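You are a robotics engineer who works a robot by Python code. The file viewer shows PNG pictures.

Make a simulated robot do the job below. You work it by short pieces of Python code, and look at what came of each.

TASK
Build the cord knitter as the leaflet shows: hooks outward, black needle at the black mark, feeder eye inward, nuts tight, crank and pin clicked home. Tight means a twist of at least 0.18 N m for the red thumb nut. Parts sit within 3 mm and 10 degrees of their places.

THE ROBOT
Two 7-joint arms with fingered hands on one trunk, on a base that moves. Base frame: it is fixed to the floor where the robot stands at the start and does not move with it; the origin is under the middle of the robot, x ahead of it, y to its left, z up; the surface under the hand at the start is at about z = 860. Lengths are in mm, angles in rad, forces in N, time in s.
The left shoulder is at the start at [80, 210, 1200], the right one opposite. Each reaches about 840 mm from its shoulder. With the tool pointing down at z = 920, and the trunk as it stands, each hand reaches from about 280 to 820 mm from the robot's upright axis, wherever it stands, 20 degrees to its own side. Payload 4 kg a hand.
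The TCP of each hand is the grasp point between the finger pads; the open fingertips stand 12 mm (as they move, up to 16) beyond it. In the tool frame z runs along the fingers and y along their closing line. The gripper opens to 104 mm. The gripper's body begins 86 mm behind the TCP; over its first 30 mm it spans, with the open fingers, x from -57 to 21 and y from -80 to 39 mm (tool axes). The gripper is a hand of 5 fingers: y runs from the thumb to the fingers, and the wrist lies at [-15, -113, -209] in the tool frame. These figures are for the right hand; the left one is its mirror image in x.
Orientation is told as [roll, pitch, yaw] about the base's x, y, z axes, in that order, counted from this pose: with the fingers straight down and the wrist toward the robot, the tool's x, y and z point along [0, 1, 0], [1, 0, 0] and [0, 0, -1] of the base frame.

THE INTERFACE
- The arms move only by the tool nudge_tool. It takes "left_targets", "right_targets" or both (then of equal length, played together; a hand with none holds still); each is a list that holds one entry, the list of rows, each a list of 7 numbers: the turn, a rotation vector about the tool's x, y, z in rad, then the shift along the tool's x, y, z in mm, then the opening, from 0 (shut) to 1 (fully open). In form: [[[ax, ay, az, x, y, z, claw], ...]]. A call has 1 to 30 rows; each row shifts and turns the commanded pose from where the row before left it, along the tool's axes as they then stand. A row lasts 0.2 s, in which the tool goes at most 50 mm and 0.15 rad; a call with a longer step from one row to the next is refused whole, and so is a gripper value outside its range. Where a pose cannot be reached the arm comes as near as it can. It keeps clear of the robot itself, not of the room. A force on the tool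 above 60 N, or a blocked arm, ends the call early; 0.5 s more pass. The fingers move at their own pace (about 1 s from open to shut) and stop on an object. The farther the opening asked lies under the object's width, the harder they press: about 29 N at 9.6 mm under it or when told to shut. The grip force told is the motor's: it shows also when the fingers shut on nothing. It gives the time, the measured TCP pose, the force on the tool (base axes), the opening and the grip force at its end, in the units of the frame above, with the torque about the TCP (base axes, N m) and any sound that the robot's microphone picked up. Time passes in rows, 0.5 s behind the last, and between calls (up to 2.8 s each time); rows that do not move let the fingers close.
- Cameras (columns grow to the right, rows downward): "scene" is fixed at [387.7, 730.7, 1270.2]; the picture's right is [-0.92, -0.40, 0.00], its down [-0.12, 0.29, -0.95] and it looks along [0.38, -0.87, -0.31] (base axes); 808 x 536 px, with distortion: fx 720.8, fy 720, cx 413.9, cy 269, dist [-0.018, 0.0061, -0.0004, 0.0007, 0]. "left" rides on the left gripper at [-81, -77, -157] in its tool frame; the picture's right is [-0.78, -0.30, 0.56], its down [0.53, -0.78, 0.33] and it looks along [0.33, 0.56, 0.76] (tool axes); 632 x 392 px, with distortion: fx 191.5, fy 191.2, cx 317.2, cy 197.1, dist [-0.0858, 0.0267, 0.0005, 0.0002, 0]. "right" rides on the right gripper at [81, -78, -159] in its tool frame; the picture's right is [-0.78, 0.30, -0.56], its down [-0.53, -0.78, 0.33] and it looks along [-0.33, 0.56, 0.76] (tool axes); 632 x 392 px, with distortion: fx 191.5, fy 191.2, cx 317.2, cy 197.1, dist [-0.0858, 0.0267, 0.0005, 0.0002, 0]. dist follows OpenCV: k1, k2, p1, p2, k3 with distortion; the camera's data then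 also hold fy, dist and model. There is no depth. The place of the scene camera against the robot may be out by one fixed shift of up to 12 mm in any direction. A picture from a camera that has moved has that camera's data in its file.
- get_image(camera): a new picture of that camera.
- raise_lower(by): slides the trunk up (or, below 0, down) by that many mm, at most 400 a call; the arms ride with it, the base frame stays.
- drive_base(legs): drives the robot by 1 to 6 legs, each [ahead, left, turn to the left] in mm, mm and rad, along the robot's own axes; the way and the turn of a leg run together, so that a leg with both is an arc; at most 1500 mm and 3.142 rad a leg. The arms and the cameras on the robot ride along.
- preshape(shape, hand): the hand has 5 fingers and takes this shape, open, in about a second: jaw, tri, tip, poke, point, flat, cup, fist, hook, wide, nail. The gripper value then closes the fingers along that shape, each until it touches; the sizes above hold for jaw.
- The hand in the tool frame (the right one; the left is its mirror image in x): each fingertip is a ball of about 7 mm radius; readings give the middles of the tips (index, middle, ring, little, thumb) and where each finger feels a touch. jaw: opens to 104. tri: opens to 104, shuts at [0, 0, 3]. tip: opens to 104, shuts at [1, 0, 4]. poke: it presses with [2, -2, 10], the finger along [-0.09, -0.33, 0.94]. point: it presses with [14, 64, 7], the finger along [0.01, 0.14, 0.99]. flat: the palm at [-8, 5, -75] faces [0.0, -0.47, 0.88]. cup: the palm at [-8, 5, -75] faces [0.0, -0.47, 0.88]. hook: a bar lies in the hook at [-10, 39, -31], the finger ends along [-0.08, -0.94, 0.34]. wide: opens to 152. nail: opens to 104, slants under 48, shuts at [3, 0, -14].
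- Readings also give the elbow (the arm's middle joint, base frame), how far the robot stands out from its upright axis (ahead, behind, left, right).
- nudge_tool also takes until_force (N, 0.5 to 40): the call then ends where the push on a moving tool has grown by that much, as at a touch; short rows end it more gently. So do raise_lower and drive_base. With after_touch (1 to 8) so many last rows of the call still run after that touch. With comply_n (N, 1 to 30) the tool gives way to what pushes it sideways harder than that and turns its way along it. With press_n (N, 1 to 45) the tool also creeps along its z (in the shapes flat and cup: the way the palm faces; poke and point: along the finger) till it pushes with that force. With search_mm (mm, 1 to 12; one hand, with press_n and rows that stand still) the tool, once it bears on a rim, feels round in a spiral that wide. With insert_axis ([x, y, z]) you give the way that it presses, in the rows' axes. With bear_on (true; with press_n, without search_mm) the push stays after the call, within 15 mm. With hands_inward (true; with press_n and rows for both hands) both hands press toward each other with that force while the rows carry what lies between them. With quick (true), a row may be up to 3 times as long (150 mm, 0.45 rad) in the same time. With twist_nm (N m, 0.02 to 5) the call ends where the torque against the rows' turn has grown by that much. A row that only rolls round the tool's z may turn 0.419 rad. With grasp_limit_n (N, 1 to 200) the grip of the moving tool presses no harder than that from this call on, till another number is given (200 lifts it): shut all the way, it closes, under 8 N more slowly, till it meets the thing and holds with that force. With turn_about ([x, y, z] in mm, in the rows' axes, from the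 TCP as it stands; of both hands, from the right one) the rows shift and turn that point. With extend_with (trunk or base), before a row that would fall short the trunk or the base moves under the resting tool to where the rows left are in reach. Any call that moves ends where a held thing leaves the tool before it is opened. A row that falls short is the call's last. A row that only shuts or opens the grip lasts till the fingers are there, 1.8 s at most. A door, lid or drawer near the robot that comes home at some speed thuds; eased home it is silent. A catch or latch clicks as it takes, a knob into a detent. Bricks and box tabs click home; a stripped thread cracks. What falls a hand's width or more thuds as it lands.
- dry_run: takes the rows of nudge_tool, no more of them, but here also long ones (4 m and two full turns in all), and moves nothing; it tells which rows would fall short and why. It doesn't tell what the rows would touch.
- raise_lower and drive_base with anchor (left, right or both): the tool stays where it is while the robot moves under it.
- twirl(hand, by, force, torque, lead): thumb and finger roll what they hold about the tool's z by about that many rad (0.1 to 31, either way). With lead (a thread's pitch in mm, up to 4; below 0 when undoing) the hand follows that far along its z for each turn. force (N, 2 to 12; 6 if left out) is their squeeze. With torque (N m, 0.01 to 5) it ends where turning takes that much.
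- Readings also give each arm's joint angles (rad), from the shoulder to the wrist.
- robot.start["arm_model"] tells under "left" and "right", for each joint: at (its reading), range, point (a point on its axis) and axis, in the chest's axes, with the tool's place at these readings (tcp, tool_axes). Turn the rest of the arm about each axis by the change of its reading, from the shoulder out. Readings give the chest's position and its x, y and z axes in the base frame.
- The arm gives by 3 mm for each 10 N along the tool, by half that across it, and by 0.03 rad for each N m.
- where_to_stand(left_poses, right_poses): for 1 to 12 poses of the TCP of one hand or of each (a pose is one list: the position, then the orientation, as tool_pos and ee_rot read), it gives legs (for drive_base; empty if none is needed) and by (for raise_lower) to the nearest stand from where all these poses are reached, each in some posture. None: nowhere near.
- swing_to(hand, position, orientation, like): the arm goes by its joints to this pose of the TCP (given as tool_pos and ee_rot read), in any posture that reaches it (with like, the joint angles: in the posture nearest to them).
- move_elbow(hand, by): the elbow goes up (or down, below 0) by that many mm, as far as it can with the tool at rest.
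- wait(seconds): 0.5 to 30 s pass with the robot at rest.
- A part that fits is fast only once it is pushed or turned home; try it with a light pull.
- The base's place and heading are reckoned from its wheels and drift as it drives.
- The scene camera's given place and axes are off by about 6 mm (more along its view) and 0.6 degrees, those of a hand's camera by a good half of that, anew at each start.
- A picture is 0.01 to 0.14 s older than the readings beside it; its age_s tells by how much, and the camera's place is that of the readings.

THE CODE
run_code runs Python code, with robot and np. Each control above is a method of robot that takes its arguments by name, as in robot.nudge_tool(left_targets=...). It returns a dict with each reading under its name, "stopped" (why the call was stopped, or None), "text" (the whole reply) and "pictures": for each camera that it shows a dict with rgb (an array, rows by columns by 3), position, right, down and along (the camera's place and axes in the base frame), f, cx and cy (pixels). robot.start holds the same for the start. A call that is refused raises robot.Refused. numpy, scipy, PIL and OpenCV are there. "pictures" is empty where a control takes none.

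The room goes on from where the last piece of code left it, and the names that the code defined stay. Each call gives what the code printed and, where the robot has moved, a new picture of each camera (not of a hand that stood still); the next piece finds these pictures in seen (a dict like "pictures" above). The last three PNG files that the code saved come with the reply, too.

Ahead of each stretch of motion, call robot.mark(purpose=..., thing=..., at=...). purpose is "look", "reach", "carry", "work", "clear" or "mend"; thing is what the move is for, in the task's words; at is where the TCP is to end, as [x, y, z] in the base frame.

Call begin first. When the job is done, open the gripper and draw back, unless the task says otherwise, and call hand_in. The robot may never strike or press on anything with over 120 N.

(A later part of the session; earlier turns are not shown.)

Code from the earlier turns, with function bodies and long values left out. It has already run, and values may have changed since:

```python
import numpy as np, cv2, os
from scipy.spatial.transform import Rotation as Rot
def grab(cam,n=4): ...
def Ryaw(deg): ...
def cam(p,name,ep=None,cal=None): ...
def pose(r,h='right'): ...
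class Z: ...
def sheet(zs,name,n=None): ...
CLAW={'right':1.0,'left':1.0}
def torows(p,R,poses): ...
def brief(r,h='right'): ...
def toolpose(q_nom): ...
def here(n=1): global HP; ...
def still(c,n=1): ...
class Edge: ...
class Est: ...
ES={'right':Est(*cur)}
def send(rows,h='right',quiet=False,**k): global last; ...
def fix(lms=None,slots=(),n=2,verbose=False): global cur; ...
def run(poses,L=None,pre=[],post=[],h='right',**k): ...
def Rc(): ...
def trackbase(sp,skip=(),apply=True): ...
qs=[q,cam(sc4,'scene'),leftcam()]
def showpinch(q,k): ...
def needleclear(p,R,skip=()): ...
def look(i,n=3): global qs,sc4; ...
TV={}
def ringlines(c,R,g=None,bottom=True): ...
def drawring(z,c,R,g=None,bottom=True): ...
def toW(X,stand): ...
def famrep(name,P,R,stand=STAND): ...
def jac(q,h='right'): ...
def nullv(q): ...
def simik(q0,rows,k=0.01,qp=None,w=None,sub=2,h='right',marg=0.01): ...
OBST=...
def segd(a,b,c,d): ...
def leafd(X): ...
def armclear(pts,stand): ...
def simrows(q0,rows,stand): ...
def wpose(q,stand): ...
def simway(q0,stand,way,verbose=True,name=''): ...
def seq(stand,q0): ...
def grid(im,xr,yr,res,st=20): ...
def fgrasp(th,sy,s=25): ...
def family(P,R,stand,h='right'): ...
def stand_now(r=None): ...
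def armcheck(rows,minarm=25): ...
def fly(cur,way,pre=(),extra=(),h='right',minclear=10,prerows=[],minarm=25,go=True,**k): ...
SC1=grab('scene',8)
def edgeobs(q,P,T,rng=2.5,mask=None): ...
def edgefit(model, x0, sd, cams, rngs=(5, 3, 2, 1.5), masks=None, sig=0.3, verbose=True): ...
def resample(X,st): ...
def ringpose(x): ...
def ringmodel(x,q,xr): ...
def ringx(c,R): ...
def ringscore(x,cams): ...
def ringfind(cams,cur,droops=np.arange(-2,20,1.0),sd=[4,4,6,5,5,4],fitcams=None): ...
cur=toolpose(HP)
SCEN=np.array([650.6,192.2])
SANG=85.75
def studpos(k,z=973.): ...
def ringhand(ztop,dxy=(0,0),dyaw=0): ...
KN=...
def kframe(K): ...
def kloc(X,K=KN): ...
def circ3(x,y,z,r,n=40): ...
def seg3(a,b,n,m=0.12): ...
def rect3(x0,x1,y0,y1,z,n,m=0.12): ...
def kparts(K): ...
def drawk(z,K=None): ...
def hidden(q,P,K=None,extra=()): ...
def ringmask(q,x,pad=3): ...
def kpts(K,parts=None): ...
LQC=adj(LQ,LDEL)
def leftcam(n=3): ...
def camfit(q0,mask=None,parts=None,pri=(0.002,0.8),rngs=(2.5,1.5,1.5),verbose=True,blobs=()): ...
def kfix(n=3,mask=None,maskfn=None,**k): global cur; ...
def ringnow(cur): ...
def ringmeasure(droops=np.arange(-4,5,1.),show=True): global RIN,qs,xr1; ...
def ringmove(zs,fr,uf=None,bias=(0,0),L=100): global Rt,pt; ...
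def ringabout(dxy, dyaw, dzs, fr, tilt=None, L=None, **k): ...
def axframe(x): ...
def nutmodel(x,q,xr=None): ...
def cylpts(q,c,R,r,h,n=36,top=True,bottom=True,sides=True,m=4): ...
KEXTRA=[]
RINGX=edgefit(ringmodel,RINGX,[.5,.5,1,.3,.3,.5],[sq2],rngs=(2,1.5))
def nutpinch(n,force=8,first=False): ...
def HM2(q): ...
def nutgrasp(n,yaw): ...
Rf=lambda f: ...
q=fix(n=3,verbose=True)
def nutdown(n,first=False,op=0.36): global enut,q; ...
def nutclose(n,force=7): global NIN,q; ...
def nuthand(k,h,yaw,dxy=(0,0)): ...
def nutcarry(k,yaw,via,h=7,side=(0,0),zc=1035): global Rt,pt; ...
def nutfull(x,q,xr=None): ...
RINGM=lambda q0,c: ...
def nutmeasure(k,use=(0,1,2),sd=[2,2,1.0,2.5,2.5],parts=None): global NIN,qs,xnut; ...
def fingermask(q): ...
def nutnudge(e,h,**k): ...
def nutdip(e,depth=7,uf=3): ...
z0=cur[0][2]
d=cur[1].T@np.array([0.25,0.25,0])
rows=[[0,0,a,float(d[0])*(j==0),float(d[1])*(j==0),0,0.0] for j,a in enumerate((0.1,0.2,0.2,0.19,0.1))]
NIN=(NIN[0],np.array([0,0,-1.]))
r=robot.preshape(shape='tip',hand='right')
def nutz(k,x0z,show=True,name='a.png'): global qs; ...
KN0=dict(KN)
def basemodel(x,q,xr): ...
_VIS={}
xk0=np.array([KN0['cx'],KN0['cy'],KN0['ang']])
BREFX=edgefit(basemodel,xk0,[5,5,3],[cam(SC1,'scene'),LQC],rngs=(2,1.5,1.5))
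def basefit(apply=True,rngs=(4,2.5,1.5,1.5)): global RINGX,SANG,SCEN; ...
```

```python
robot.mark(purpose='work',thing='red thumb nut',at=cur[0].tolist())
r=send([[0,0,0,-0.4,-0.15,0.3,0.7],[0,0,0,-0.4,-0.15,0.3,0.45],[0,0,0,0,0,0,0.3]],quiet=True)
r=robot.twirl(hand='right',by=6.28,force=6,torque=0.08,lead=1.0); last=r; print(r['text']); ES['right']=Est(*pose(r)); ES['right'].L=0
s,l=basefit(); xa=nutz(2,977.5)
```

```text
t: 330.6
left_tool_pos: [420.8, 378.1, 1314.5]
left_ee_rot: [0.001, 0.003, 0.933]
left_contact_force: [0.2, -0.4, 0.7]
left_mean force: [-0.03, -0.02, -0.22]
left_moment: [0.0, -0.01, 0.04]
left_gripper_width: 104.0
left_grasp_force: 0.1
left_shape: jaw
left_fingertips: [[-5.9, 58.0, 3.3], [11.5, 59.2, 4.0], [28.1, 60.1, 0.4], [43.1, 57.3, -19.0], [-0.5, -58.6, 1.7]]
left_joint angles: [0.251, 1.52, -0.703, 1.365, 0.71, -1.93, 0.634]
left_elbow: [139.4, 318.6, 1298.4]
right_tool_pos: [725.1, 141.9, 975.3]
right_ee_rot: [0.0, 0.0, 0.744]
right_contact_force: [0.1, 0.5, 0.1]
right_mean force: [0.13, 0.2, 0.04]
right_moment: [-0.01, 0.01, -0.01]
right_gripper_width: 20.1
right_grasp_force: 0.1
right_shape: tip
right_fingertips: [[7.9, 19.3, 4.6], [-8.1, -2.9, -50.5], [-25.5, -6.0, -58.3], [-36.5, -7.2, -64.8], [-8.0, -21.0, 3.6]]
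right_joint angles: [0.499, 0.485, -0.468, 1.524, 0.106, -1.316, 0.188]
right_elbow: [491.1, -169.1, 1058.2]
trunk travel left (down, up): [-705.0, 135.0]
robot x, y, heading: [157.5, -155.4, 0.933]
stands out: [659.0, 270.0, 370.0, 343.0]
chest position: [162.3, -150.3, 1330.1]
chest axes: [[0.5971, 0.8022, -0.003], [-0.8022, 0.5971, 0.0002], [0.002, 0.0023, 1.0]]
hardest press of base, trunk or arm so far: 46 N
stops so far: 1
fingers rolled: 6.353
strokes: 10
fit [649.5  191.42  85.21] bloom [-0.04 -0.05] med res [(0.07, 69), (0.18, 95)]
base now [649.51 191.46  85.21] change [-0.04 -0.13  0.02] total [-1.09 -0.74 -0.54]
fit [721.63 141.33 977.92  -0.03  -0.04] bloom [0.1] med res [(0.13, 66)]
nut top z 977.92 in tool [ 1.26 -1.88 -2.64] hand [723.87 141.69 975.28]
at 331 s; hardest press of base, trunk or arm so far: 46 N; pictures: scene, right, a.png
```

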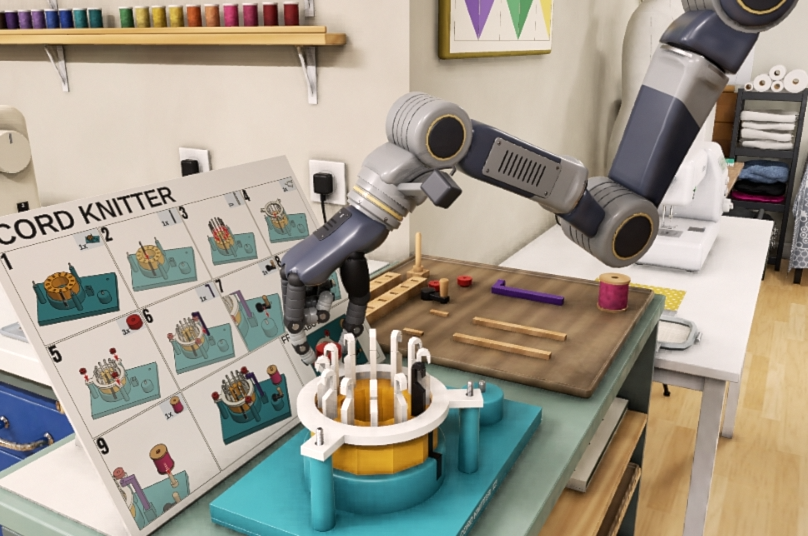

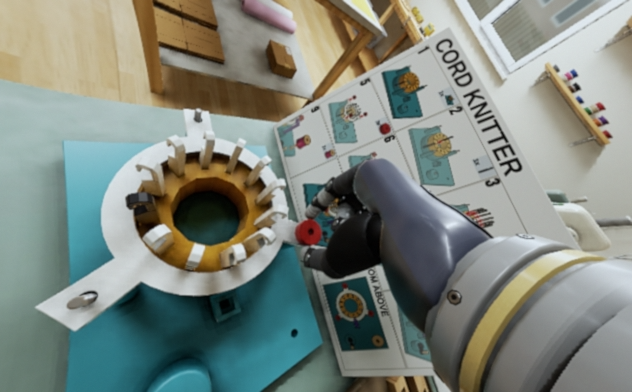

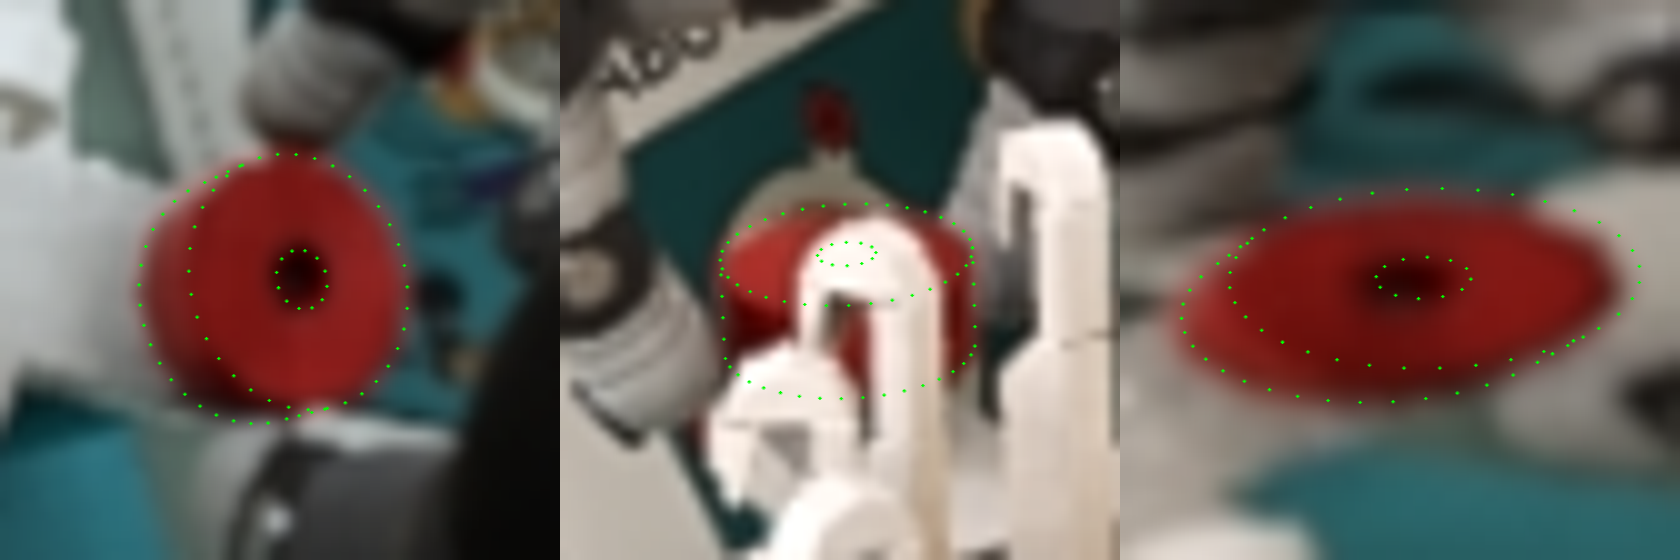

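```python
def roll(by=19,torque=0.08,lead=1.0,force=6):
    global last
    r=robot.twirl(hand='right',by=by,force=force,torque=torque,lead=lead); last=r; ES['right']=Est(*pose(r)); ES['right'].L=0
    print('t',r['t'],'stopped',r['stopped'],r['right_tool_pos'],np.degrees(r['right_ee_rot']),r.get('right_mean force'),r['right_moment'],r['right_gripper_width'],r.get('right_touch'),'|',r['text'].split('stops so far')[1]); return r
r=roll(); s,l=basefit(); xa=nutz(2,975)
```

```text
t 389.4 stopped the twist at the wrist rose to the torque asked for [724.0, 141.9, 971.6] [-0.06 -0.17 -0.52] [-0.19, 0.01, -0.27] [-0.01, -0.03, 0.03] 28.6 None | : 1
fingers rolled: 14.486
strokes: 22
stopped: the twist at the wrist rose to the torque asked for
fit [649.48 191.39  85.2 ] bloom [-0.06 -0.01] med res [(0.06, 69), (0.22, 96)]
base now [649.49 191.43  85.21] change [-0.02 -0.03 -0.01] total [-1.11 -0.77 -0.54]
fit [721.59 141.33 974.26  -0.03   0.01] bloom [0.12] med res [(0.14, 58)]
nut top z 974.26 in tool [-0.6  -2.14 -1.87] hand [723.75 141.91 972.39]
at 389 s; hardest press of base, trunk or arm so far: 46 N; pictures: scene, right, a.png
```

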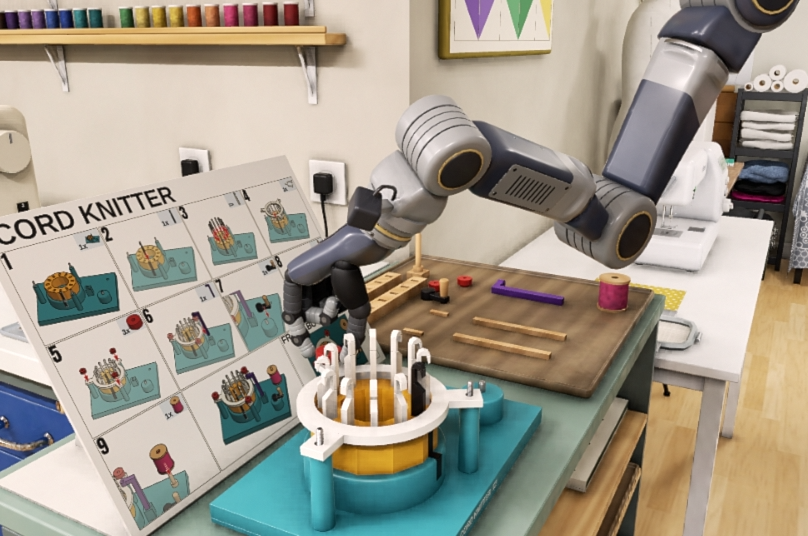

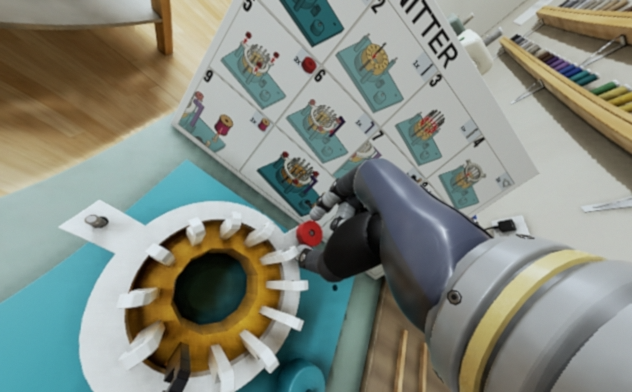

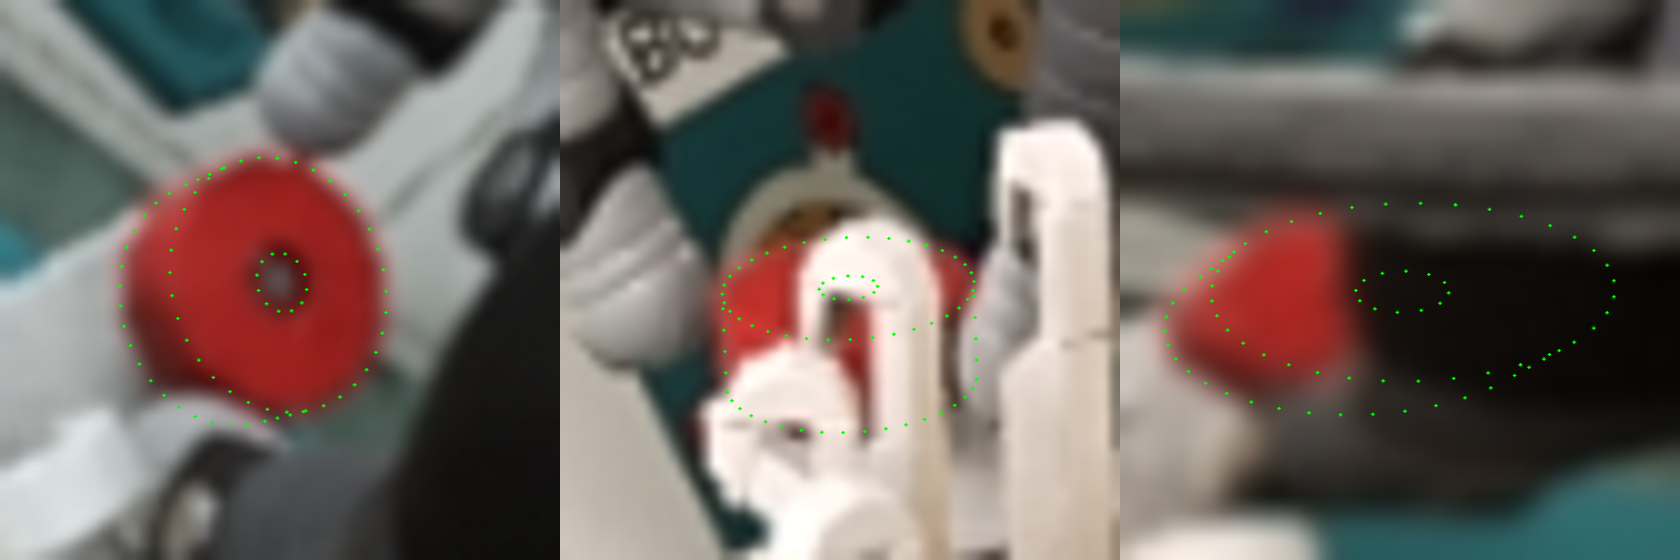

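```python
def tighthand(k,yaw,ztop=974.2,dz=0):
    R=Ryaw(yaw); return studpos(k,ztop-1.0+dz)-R@[0.2,-0.8,0],R
def backoff(k,yaw,dz=11):
    global last
    ES['right']=Est(cur[0],Rc()); ES['right'].L=0; p,R=ES['right'].base(0); pt,Rt=tighthand(k,yaw,dz=dz)
    robot.mark(purpose='reach',thing='red thumb nut',at=(pt-[0,0,dz]).tolist())
    rv=Rot.from_matrix(R.T@Rt).as_rotvec(); n=int(np.ceil(np.linalg.norm(rv)/0.3))+1; w=np.r_[0.5,np.ones(n-2),0.5]; a=np.cumsum(w)/w.sum()
    # pure rolls may be 0.419 rad a row; tilt is taken out in the first row
    Rm_=Rt@Rot.from_rotvec([0,0,-rv[2]]).as_matrix(); poses=[(p+(pt-p)*0.3,Rm_,0.31)]+[(p+(pt-p)*min(1,0.3+1.2*f),Rm_@Rot.from_rotvec([0,0,rv[2]*f]).as_matrix(),0.31+0.35*max(0,f-0.4)) for f in a]
    rows=torows(p,R,poses)
    for r_ in rows[1:]: r_[0]=r_[1]=0.0
    print(robot.dry_run(right_targets=[rows])['text'].split('\n')[0]); armcheck(rows); r=send(rows,quiet=True); print(r.get('right_touch'),r['stopped'])
    r=robot.preshape(shape='tri',hand='right'); last=r; CLAW['right']=1.0; brief(r)
try: backoff(2,66)
except robot.Refused as ex: print('refused',ex)
xa=nutz(2,974.2)
```

```text
every row is in reach
arm: err 0.0 clear 65 (needles) lim 0.41 elbow [ 509. -173. 1068.] q [ 0.58  0.54 -0.44  1.47  0.44 -1.34 -0.31]
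refused row 3 steps farther than a row can; nothing moved
fit [721.6  141.33 974.25  -0.03   0.01] bloom [0.12] med res [(0.13, 58)]
nut top z 974.25 in tool [-0.6  -2.14 -1.87] hand [723.75 141.91 972.39]
at 389 s; hardest press of base, trunk or arm so far: 46 N; pictures: scene, a.png
```

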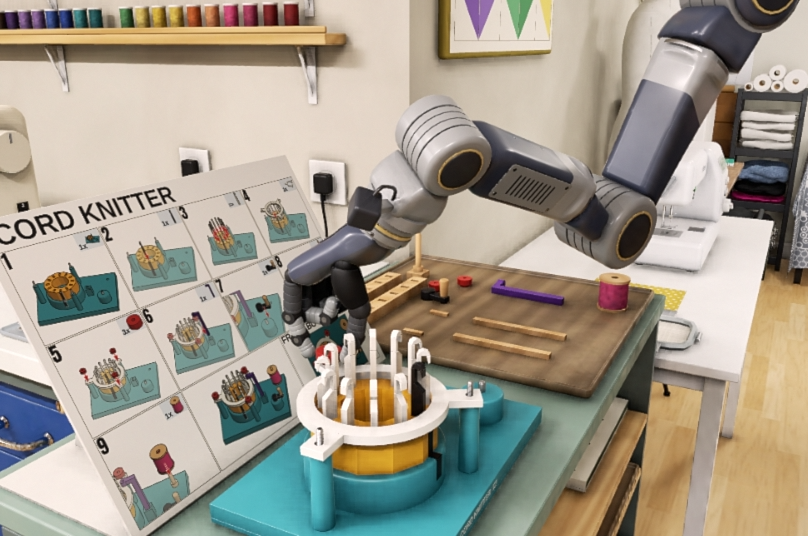

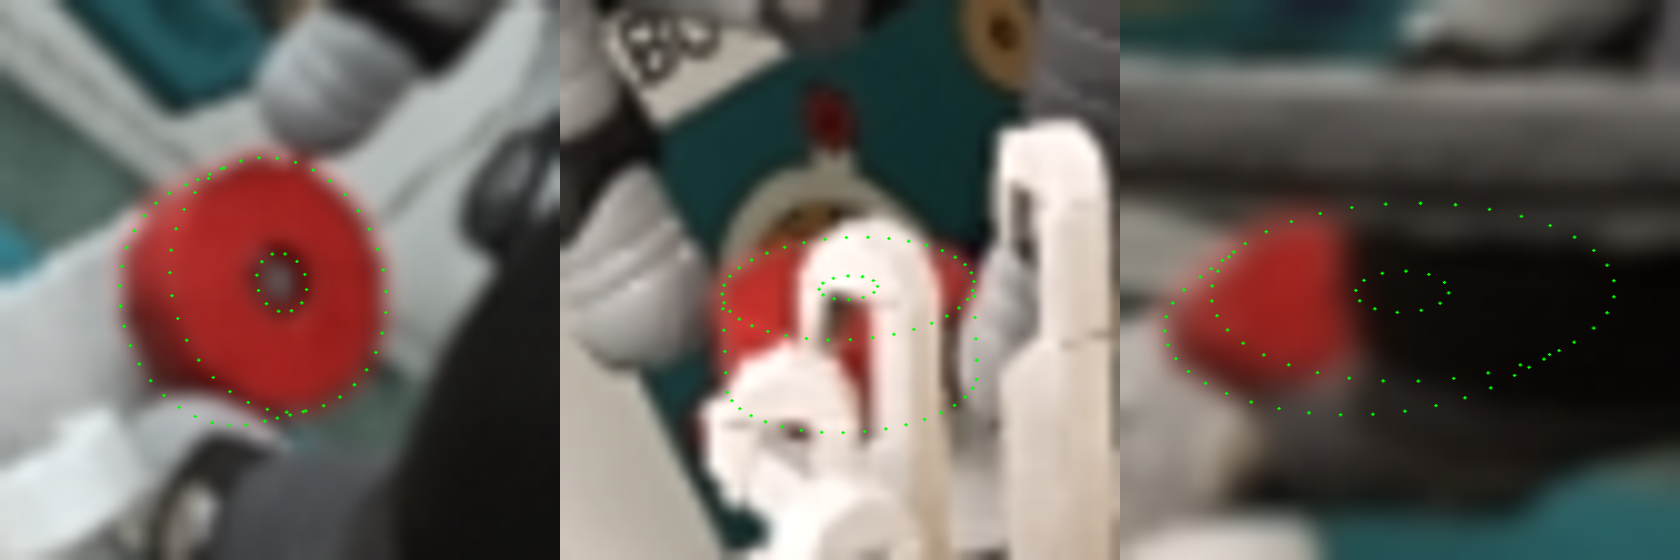

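```python
def backoff(k,yaw,dz=11):
    global last
    ES['right']=Est(cur[0],Rc()); ES['right'].L=0; p,R=ES['right'].base(0); pt,Rt=tighthand(k,yaw,dz=dz); CLAW['right']=0.31
    robot.mark(purpose='reach',thing='red thumb nut',at=(pt-[0,0,dz]).tolist())
    rv=Rot.from_matrix(R.T@Rt).as_rotvec(); Rf=lambda f:R@Rot.from_rotvec(f*rv).as_matrix()
    r=fly(cur,[(pt-[0,0,2],Rf(0.3),0.33),(pt,Rf(0.6),0.42),(pt,Rt,0.8)],wmax=0.148,blend=0.3,quiet=True); print(r.get('right_touch'),r['stopped'])
    r=robot.preshape(shape='tri',hand='right'); last=r; CLAW['right']=1.0; brief(r)
backoff(2,66); xa=nutz(2,974.2)
```

```text
9 rows; leaflet clearance 70; every row is in reach
arm: err 0.0 clear 65 (needles) lim 0.45 elbow [ 508. -173. 1067.] q [ 0.58  0.54 -0.44  1.47  0.44 -1.34 -0.31]
None None
t 392.5 stop None pos [723.8 141.7 983.9] rpy [ 0.23 -0.11 65.95] F [-0.4, 0.2, -0.4] M [0.0, -0.04, 0.02] w 97.4 g 0.2 elbow [506.9, -171.1, 1064.5] q [0.557, 0.538, -0.412, 1.468, 0.429, -1.34, -0.314] tips [8.8, 58.0, 3.8] [-0.1, -59.4, 1.2] {'hardest press of base, trunk or arm so far': '46 N', 'stops so far': 1}
fit [721.68 141.2  975.38  -0.04  -0.04] bloom [-0.06] med res [(0.16, 70)]
nut top z 975.38 in tool [ 0.6  -1.37  8.18] hand [722.81 142.17 983.56]
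at 393 s; hardest press of base, trunk or arm so far: 46 N; pictures: scene, right, a.png
```

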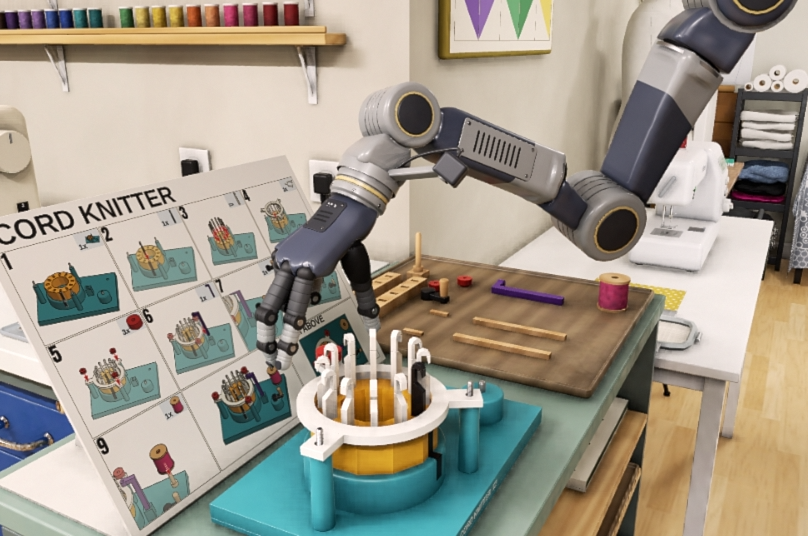

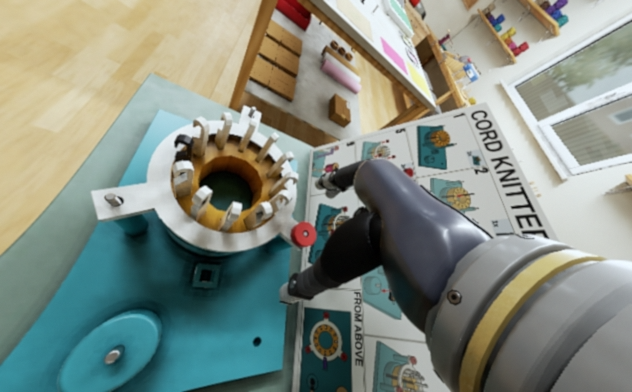

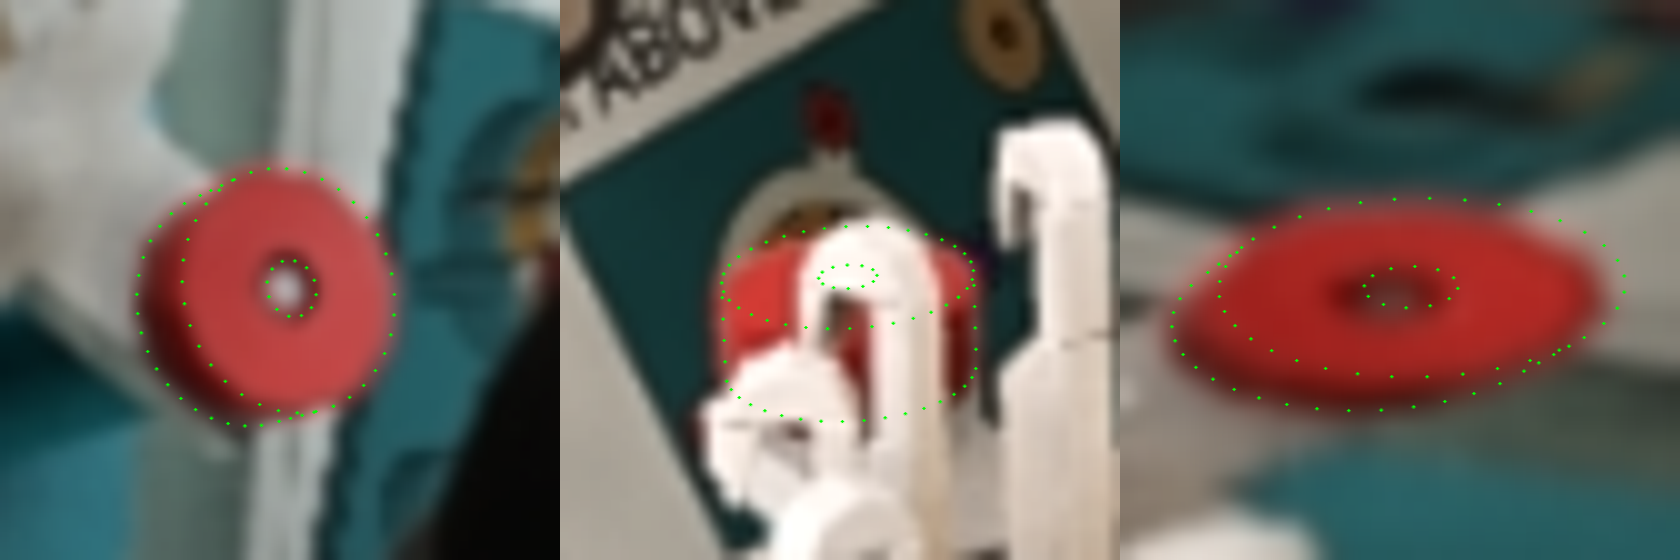

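```python
def nutintool(k):
    global q
    q=kfix(3,maskfn=RINGM,verbose=False); x=edgefit(nutmodel,np.r_[studpos(k,974.2),0,0],[1.5,1.5,0.15,0.1,0.1],[q],rngs=(2.5,1.5,1.2),masks=[HM2(q)]); v=cur[1].T@(x[:3]-cur[0]); print('nut top in tool',v); return v
def tightgrip(k,yaw,force=25):
    pt,Rt=tighthand(k,yaw); p,R=ES['right'].base(100); rv=Rot.from_matrix(R.T@Rt).as_rotvec(); Rf=lambda f:R@Rot.from_rotvec(f*rv).as_matrix()
    poses=[(p+(pt-p)*a,Rf(f),c) for a,f,c in((0.1,0.15,0.75),(0.35,0.45,0.5),(0.7,0.8,0.34),(1,1,0.33))]
    r=run(poses,quiet=True); print(r.get('right_touch'),r['stopped'])
    v=nutintool(k); d=v-[0.2,-0.8,-1.0]
    if np.abs(d).max()>4: raise RuntimeError('far off')
    rows=[[0,0,0,*map(float,0.9*d),0.29]] if np.abs(d).max()>0.5 else []
    r=send(rows+still(0.0)+still(0.0)*2,grasp_limit_n=force); print(r['right_fingertips']); return nutintool(k)
v=tightgrip(2,80)
```

```text
None None
fit [722.01 141.82 974.18  -0.     0.01] bloom [-0.07] med res [(0.17, 72)]
nut top in tool [-0.03 -0.18 -2.29]
t 396.0 stop None pos [722.2 142.2 973.1] rpy [ 0.    0.06 79.87] F [-1.9, -1.0, -0.2] M [0.03, 0.04, -0.04] w 15.7 g 17.8 elbow [520.8, -173.9, 1069.8] q [0.609, 0.585, -0.445, 1.368, 0.616, -1.354, -0.592] tips [8.0, 13.5, 4.1] [0.5, -18.5, 2.3] {'left_mean force': [-0.28, -0.07, -0.03], 'right_mean force': [-0.34, -0.35, -0.09], 'right_touch': [[6.2, 10.0, 3.4], [-7.1, 8.5, 3.1], None, None, [-0.9, -14.3, 2.9]], "right joints allow a turn about the tool's z of": [2.967, -1.571], 'hardest press of base, trunk or arm so far': '46 N', 'stops so far': 1}
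[[8.0, 13.5, 4.1], [-8.6, 13.5, 3.6], [-25.0, -7.5, -64.2], [-35.5, -6.6, -69.0], [0.5, -18.5, 2.3]]
fit [722.47 141.22 974.19  -0.01   0.01] bloom [-0.15] med res [(0.16, 39)]
nut top in tool [-1.13 -0.88 -0.9 ]
at 396 s; hardest press of base, trunk or arm so far: 46 N; pictures: scene, right
```

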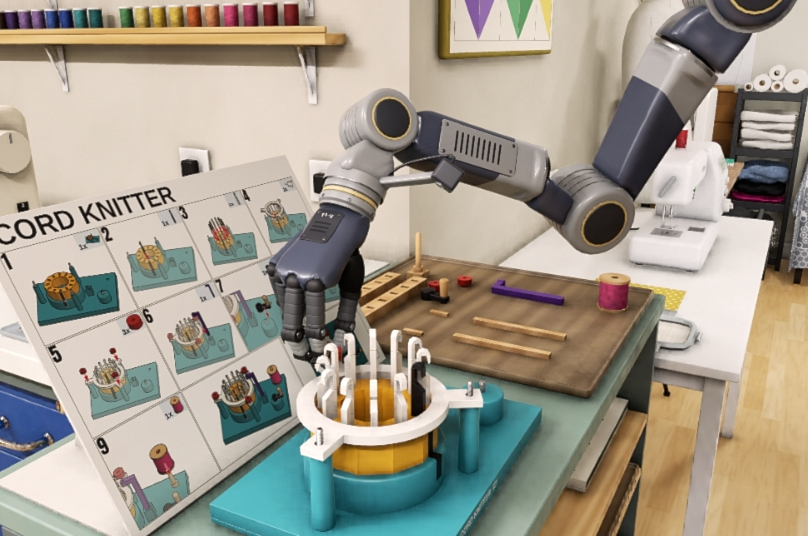

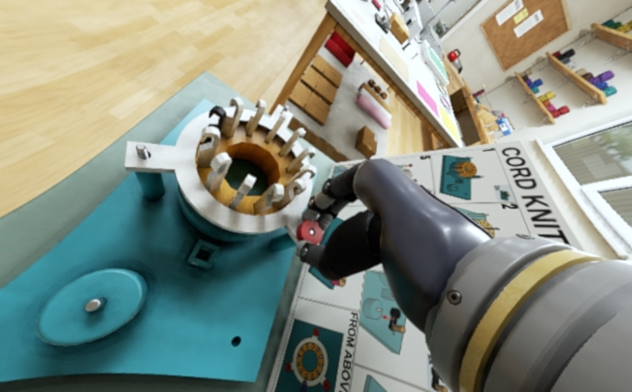

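```python
def tighten(k,v,nm=0.25,amax=1.1,da=0.05):
    robot.mark(purpose='work',thing='red thumb nut',at=cur[0].tolist())
    y0=last['right_ee_rot'][2]; rows=[[0,0,da,0,0,0,0.0] for _ in range(int(round(amax/da)))]
    if not armcheck(rows): raise RuntimeError('arm')
    r=send(rows,twist_nm=nm,turn_about=[float(v[0]),float(v[1]),0.0]); print('turned %.2f rad'%(y0-r['right_ee_rot'][2])); return r
r=tighten(2,[-0.5,-0.8]); print(r['right_fingertips']); s,l=basefit()
```

```text
arm: err 0.0 clear 70 (needles) lim 0.56 elbow [ 486. -148. 1062.] q [ 0.33  0.5  -0.43  1.48 -0.22 -1.45  0.71]
t 400.5 stop stopped in row 12 (right hand): the torque grew by the amount asked; the commanded pose is now the measured one pos [722.1 142.5 973.2] rpy [ 0.11  0.   47.78] F [-2.0, 1.2, -1.3] M [0.01, -0.01, 0.26] w 13.5 g 24.8 elbow [490.4, -167.7, 1053.8] q [0.492, 0.478, -0.428, 1.517, 0.168, -1.302, 0.063] tips [9.8, 10.8, 3.1] [0.2, -17.1, 1.8] {'right_touch': [[8.0, 7.7, 2.2], [-5.7, 9.6, 4.1], None, None, [1.5, -13.6, 2.0]], "right joints allow a turn about the tool's z of": [2.443, -2.094], 'hardest press of base, trunk or arm so far': '46 N', 'stops so far': 1, 'stopped in row 12 (right hand)': 'the torque grew by the amount asked; the commanded pose is now the measured one'}
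turned 0.56 rad
[[9.8, 10.8, 3.1], [-8.9, 13.8, 4.4], [-25.1, -4.2, -66.0], [-36.8, -5.5, -69.5], [0.2, -17.1, 1.8]]
fit [649.49 191.31  85.22] bloom [-0.06 -0.  ] med res [(0.07, 69), (0.17, 94)]
base now [649.5  191.35  85.23] change [ 0.01 -0.08  0.02] total [-1.1  -0.85 -0.52]
at 400 s; hardest press of base, trunk or arm so far: 46 N; pictures: scene, right
```

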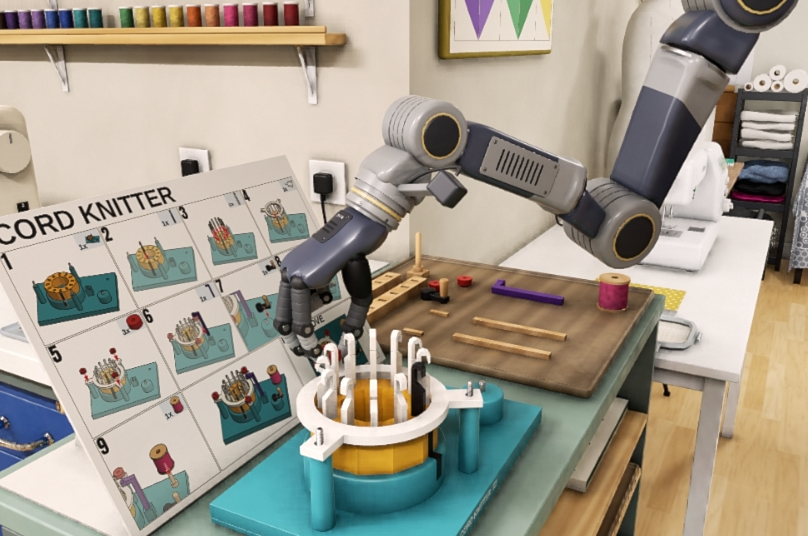

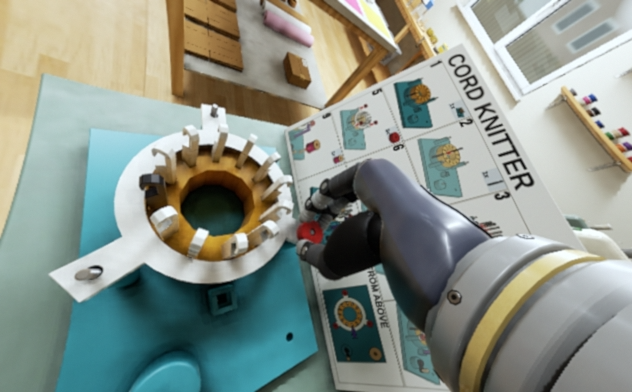

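```python
def letgo(thing,op=0.33):
    global cur
    here(1); cur=toolpose(HP); p,R=cur
    robot.mark(purpose='clear',thing=thing,at=(p+[0,0,50]).tolist())
    r=send(still(op),quiet=True); t=r.get('right_touch'); print(t,r['right_gripper_width'],r['right_contact_force'],r['right_moment'])
    if t and any(a is not None for a in t): raise RuntimeError('touch')
    kfix(2,maskfn=RINGM,verbose=False); ES['right']=Est(cur[0],Rc()); ES['right'].L=0
def goto(pg,Rg,thing,via,op,hov=24,lift=(0,0,50),app=(0,6,60),op0=None,**k):
    p,R=ES['right'].base(100); rv=Rot.from_matrix(R.T@Rg).as_rotvec(); Rf=lambda f:R@Rot.from_rotvec(f*rv).as_matrix(); c=CLAW['right']
    robot.mark(purpose='reach',thing=thing,at=pg.tolist())
    way=[(p+np.array(lift),R,c)]+[(np.array(v[:3],float),Rf(v[3]),op) for v in via]+[(pg+np.array(app),Rg,op),(pg+[0,0,hov],Rg,op)]
    return fly(cur,way,pre=[(p+[0,0,9],R,c)],blend=0.55,wmax=0.148,**k)
letgo('red thumb nut')
pg,Rg=nutgrasp('nut3',40)
r=goto(pg,Rg,'red thumb nut',[(722,30,1020,0.3),(725,-200,985,0.8)],0.37,lift=(4,-8,50),app=(-2,14,62))
q=fix(n=3,verbose=True); print('hover err',cur[0]-pg,np.degrees(Rot.from_matrix(cur[1]@Rg.T).as_rotvec())); TV['nut3h']=q
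```

```text
None 34.9 [0.6, 0.2, -1.4] [0.0, -0.02, 0.02]
16 rows; leaflet clearance 66; every row is in reach
arm: err 0.0 clear 72 (table) lim 0.27 elbow [ 460. -271. 1051.] q [ 1.56  0.41  0.17  1.32  0.58 -1.64 -1.41]
t 405.6 stop None pos [ 745.1 -394.5  904.5] rpy [ 0.23  0.   39.59] F [-0.8, -0.1, 0.0] M [0.01, 0.02, -0.02] w 38.1 g 0.0 elbow [461.2, -272.0, 1047.8] q [1.546, 0.417, 0.183, 1.318, 0.574, -1.646, -1.408] tips [9.2, 25.9, 3.9] [0.1, -26.9, 2.8] {"right joints allow a turn about the tool's z of": [4.363, -2.094], 'hardest press of base, trunk or arm so far': '46 N', 'stops so far': 1}
pnp [ 0.04  0.02 -0.  ] [0.33 0.35 0.2 ] res {'nut3': 0.02}
hover err [-3.59 -0.69 25.16] [ 0.11  0.01 -0.29]
at 406 s; hardest press of base, trunk or arm so far: 46 N; pictures: scene, right
```

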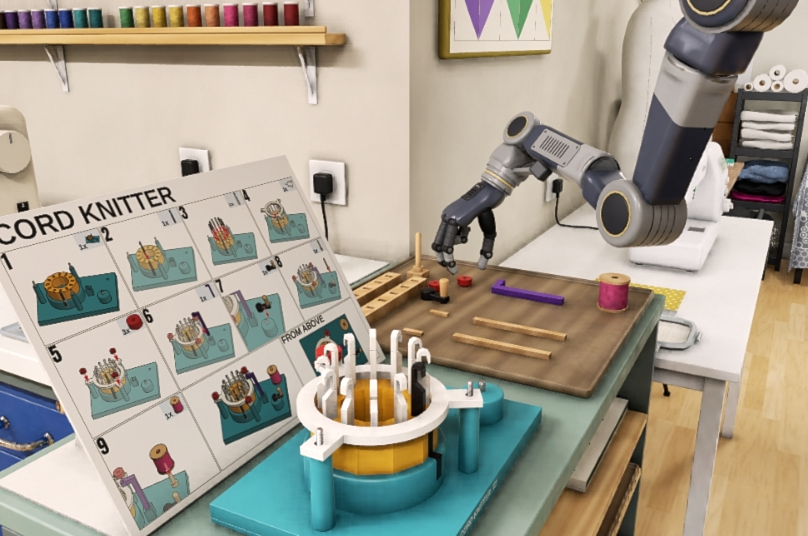

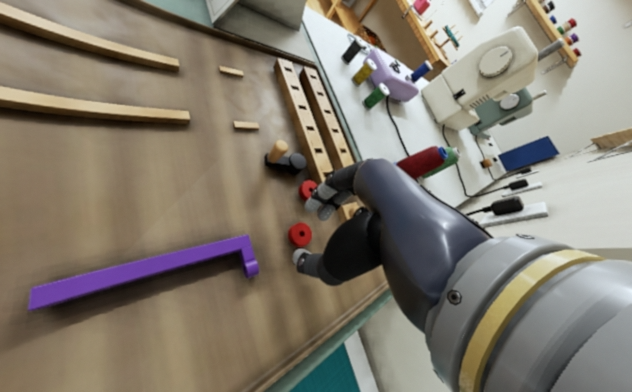

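```python
TV['nut3h']=fix(n=6)
nutdown('nut3'); TV['nut3d']=q
```

```text
pnp [0. 0. 0.] [0. 0. 0.] res {}
fit [ 749.38 -394.59  881.2    -0.     -0.  ] bloom [-0.12] med res [(0.13, 70)]
err [ 0.34 -0.01  0.18] nut top in tool [-0.16 -0.13 -1.52] [-0.4, -0.1, 0.4] None [[8.7, 25.5, 4.0], [-8.2, 26.3, 3.5], [-24.7, -7.1, -56.4], [-36.0, -8.6, -61.6], [0.1, -26.9, 2.8]]
at 407 s; hardest press of base, trunk or arm so far: 46 N; pictures: scene, right, a.png
```

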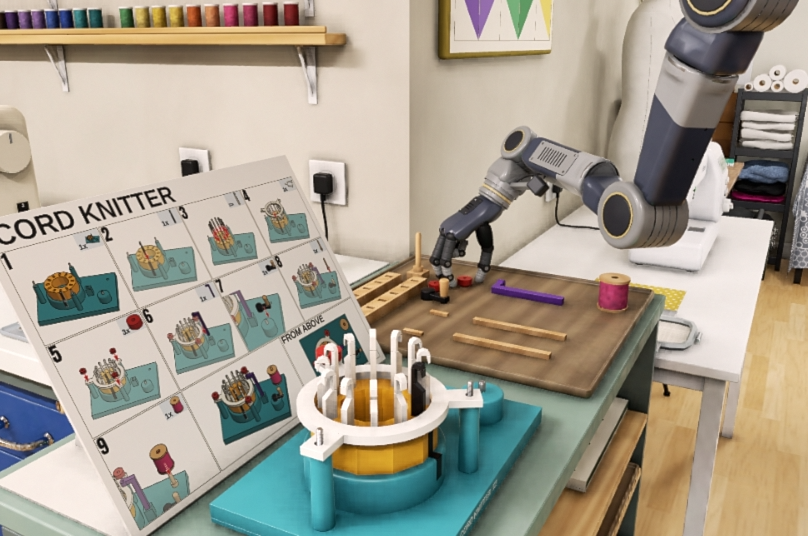

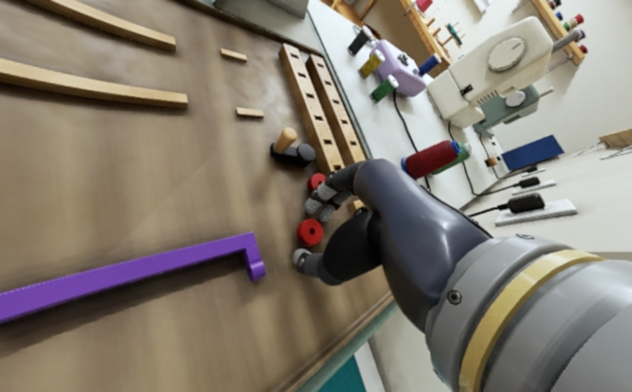

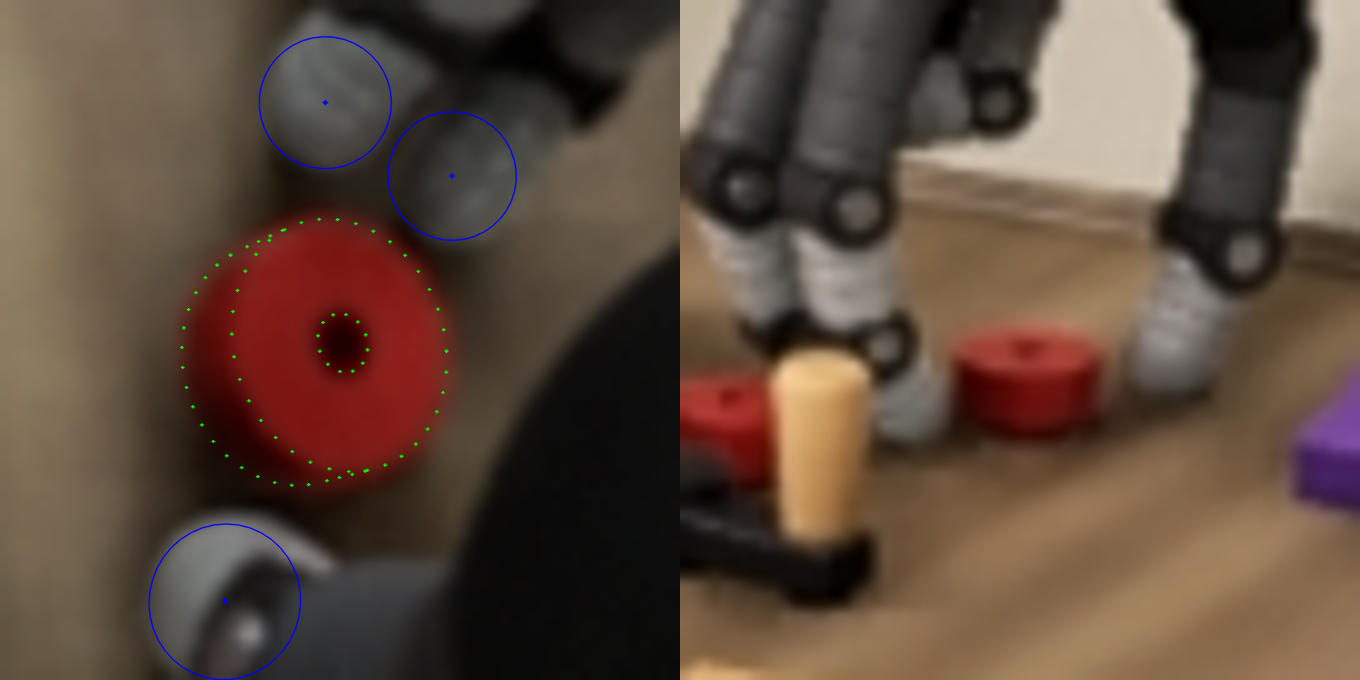

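```python
nutclose('nut3'); t=last.get('right_touch')
if t and t[0] is not None and t[1] is not None and t[4] is not None and abs(NIN[0][0])<2.5:
    NIN=(np.array([NIN[0][0],-0.8,-1.2]),np.array([0,0,-1.]))
    nutcarry(0,36,[(700,-150,1010,0.4),(668,100,1045,0.9)],side=(-8,8),zc=1042,h=6)
    e=nutmeasure(0,use=(0,1,2),sd=[2,2,0.8,0.8,0.8])
```

```text
t 408.0 stop None pos [ 749.4 -395.1  879.9] rpy [ 0.    0.   39.59] F [-1.6, -0.5, 1.2] M [-0.02, 0.03, 0.01] w 17.8 g 5.1 elbow [460.1, -265.6, 1047.6] q [1.541, 0.405, 0.183, 1.251, 0.572, -1.576, -1.449] tips [8.4, 15.0, 4.0] [-0.3, -18.5, 2.5] {'left_mean force': [0.1, 0.03, 0.07], 'right_mean force': [-0.03, 0.08, 0.31], 'right_touch': [[8.6, 10.1, 3.8], [-4.4, 9.6, 4.0], None, None, [0.4, -13.4, 2.9]], "right joints allow a turn about the tool's z of": [4.189, -1.92], 'hardest press of base, trunk or arm so far': '46 N', 'stops so far': 1}
[[8.4, 15.0, 4.0], [-8.0, 14.8, 4.0], [-24.4, -7.4, -56.4], [-37.7, -7.3, -63.3], [-0.3, -18.5, 2.5]]
fit [ 748.63 -394.5   881.11   -2.6    -1.51] bloom [0.02] med res [(0.04, 42)]
nut top in tool (array([ 0.38, -0.52, -1.42]), array([ 0.05,  0.01, -1.  ]))
20 rows; leaflet clearance 101; every row is in reach
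arm: err 0.0 clear 70 (table) lim 0.26 elbow [ 515.  -77. 1105.] q [ 0.11  0.76 -0.54  1.18 -0.04 -1.35  0.7 ]
t 413.2 stop None pos [656.5 278.5 987.2] rpy [ 0.   -0.29 35.87] F [0.1, 0.0, 0.4] M [0.01, -0.02, 0.03] w 17.4 g 7.0 elbow [510.1, -81.1, 1095.8] q [0.094, 0.742, -0.511, 1.197, -0.065, -1.344, 0.693] tips [9.1, 14.0, 3.5] [-0.3, -18.5, 2.5] {'right_touch': [[7.4, 10.4, 4.1], [-5.8, 9.8, 3.2], None, None, [1.6, -13.1, 3.3]], "right joints allow a turn about the tool's z of": [1.222, -1.92], 'hardest press of base, trunk or arm so far': '46 N', 'stops so far': 1}
[[7.4, 10.4, 4.1], [-5.8, 9.8, 3.2], None, None, [1.6, -13.1, 3.3]]
cam [-0.   -0.04  0.  ] [-0.32  0.05 -0.08] {'plate': (41, 0.07)}
fit [656.16 279.15 987.68  -0.62  -0.8 ] bloom [0.03] med res [(0.1, 43)]
fit [655.32 279.09 988.77  -1.05  -0.85] bloom [ 0.12 -0.02  0.27] med res [(0.16, 43), (0.2, 42), (0.34, 28)]
nut foot - stud top [-1.28 -0.02  1.77] tilt [-1.05 -0.85] in tool (array([ 0.52, -0.86, -1.98]), array([ 0.02,  0.  , -1.  ]))
at 413 s; hardest press of base, trunk or arm so far: 46 N; pictures: scene, right, a.png
```

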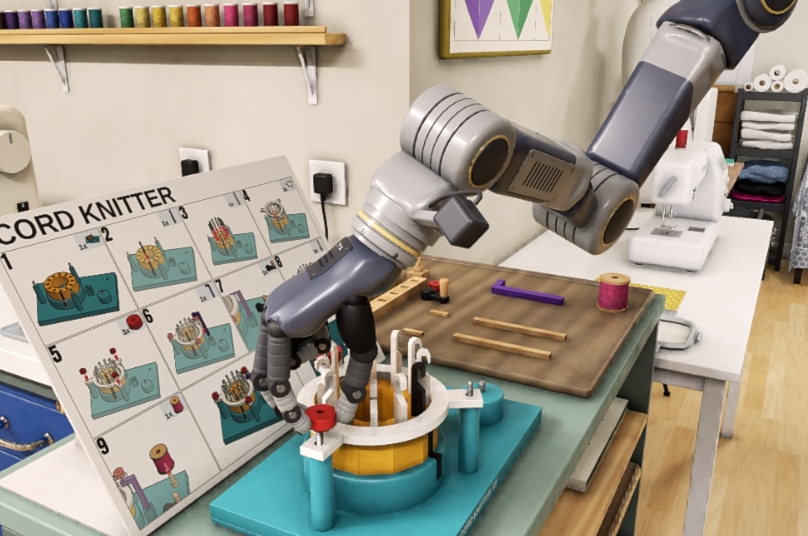

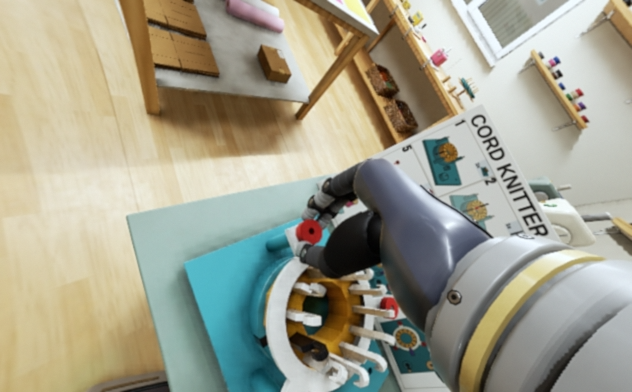

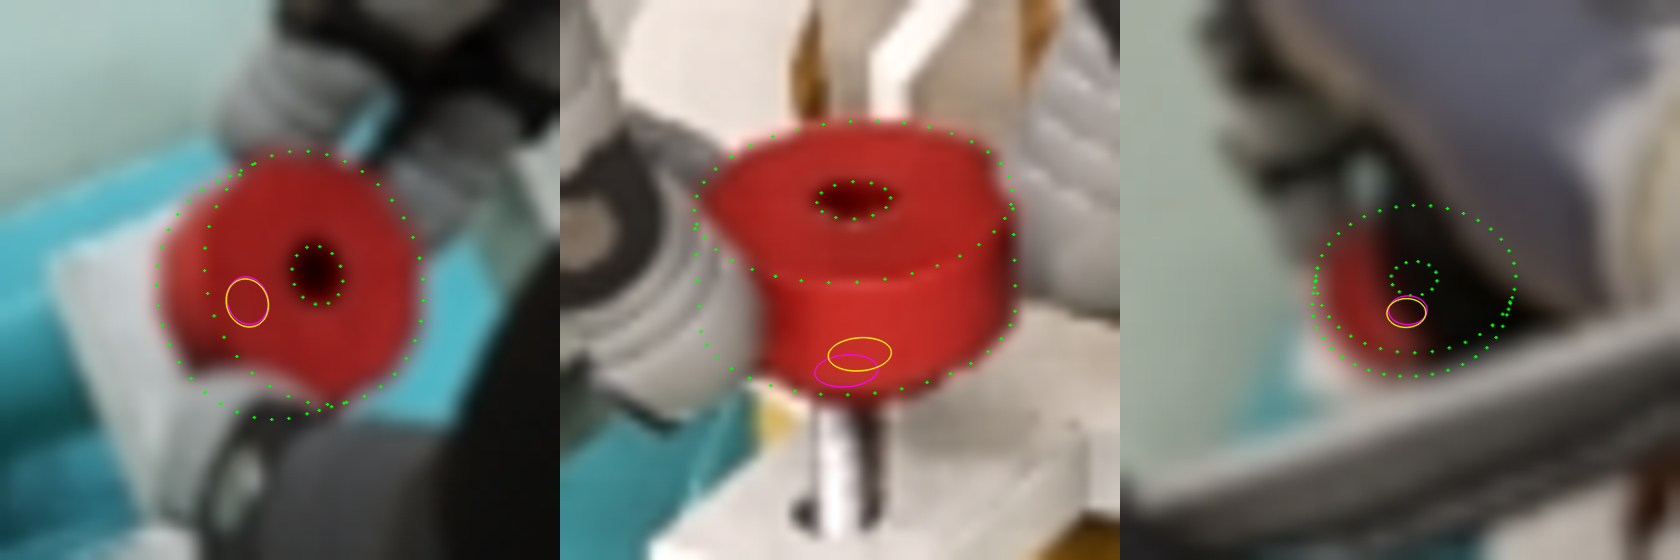

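```python
r=nutdip(np.array([-1.2,0.0,1.8]),depth=8.5); NIN=(NIN[0],np.array([0,0,-1.])); e=nutmeasure(0,use=(0,1),sd=[2,2,1,2,2])
```

```text
t 414.7 stop None pos [657.7 278.3 978.9] rpy [ 0.   -0.29 35.87] F [0.3, 0.1, -0.1] M [0.02, 0.0, -0.01] w 18.0 g 6.6 elbow [511.4, -84.4, 1094.8] q [0.112, 0.733, -0.539, 1.185, -0.056, -1.319, 0.707] tips [9.1, 14.8, 3.4] [-0.3, -18.1, 3.1] {'right_touch': [[6.2, 10.3, 3.9], [-6.6, 10.4, 3.8], None, None, [1.4, -12.7, 3.5]], "right joints allow a turn about the tool's z of": [1.222, -1.92], 'hardest press of base, trunk or arm so far': '46 N', 'stops so far': 1}
[[6.2, 10.3, 3.9], [-6.6, 10.4, 3.8], None, None, [1.4, -12.7, 3.5]]
cam [-0.01 -0.02 -0.02] [-0.22 -0.14 -0.01] {'plate': (35, 0.07)}
fit [657.94 278.62 979.25  -2.33   0.72] bloom [0.05] med res [(0.15, 43)]
fit [657.29 278.55 980.41  -0.98   2.68] bloom [0.09 0.02] med res [(0.14, 42), (0.16, 44)]
nut foot - stud top [-0.17 -0.54 -6.57] tilt [-0.98  2.68] in tool (array([ 0.26, -0.26, -2.25]), array([-0.01,  0.05, -1.  ]))
at 415 s; hardest press of base, trunk or arm so far: 46 N; pictures: scene, right, a.png
```

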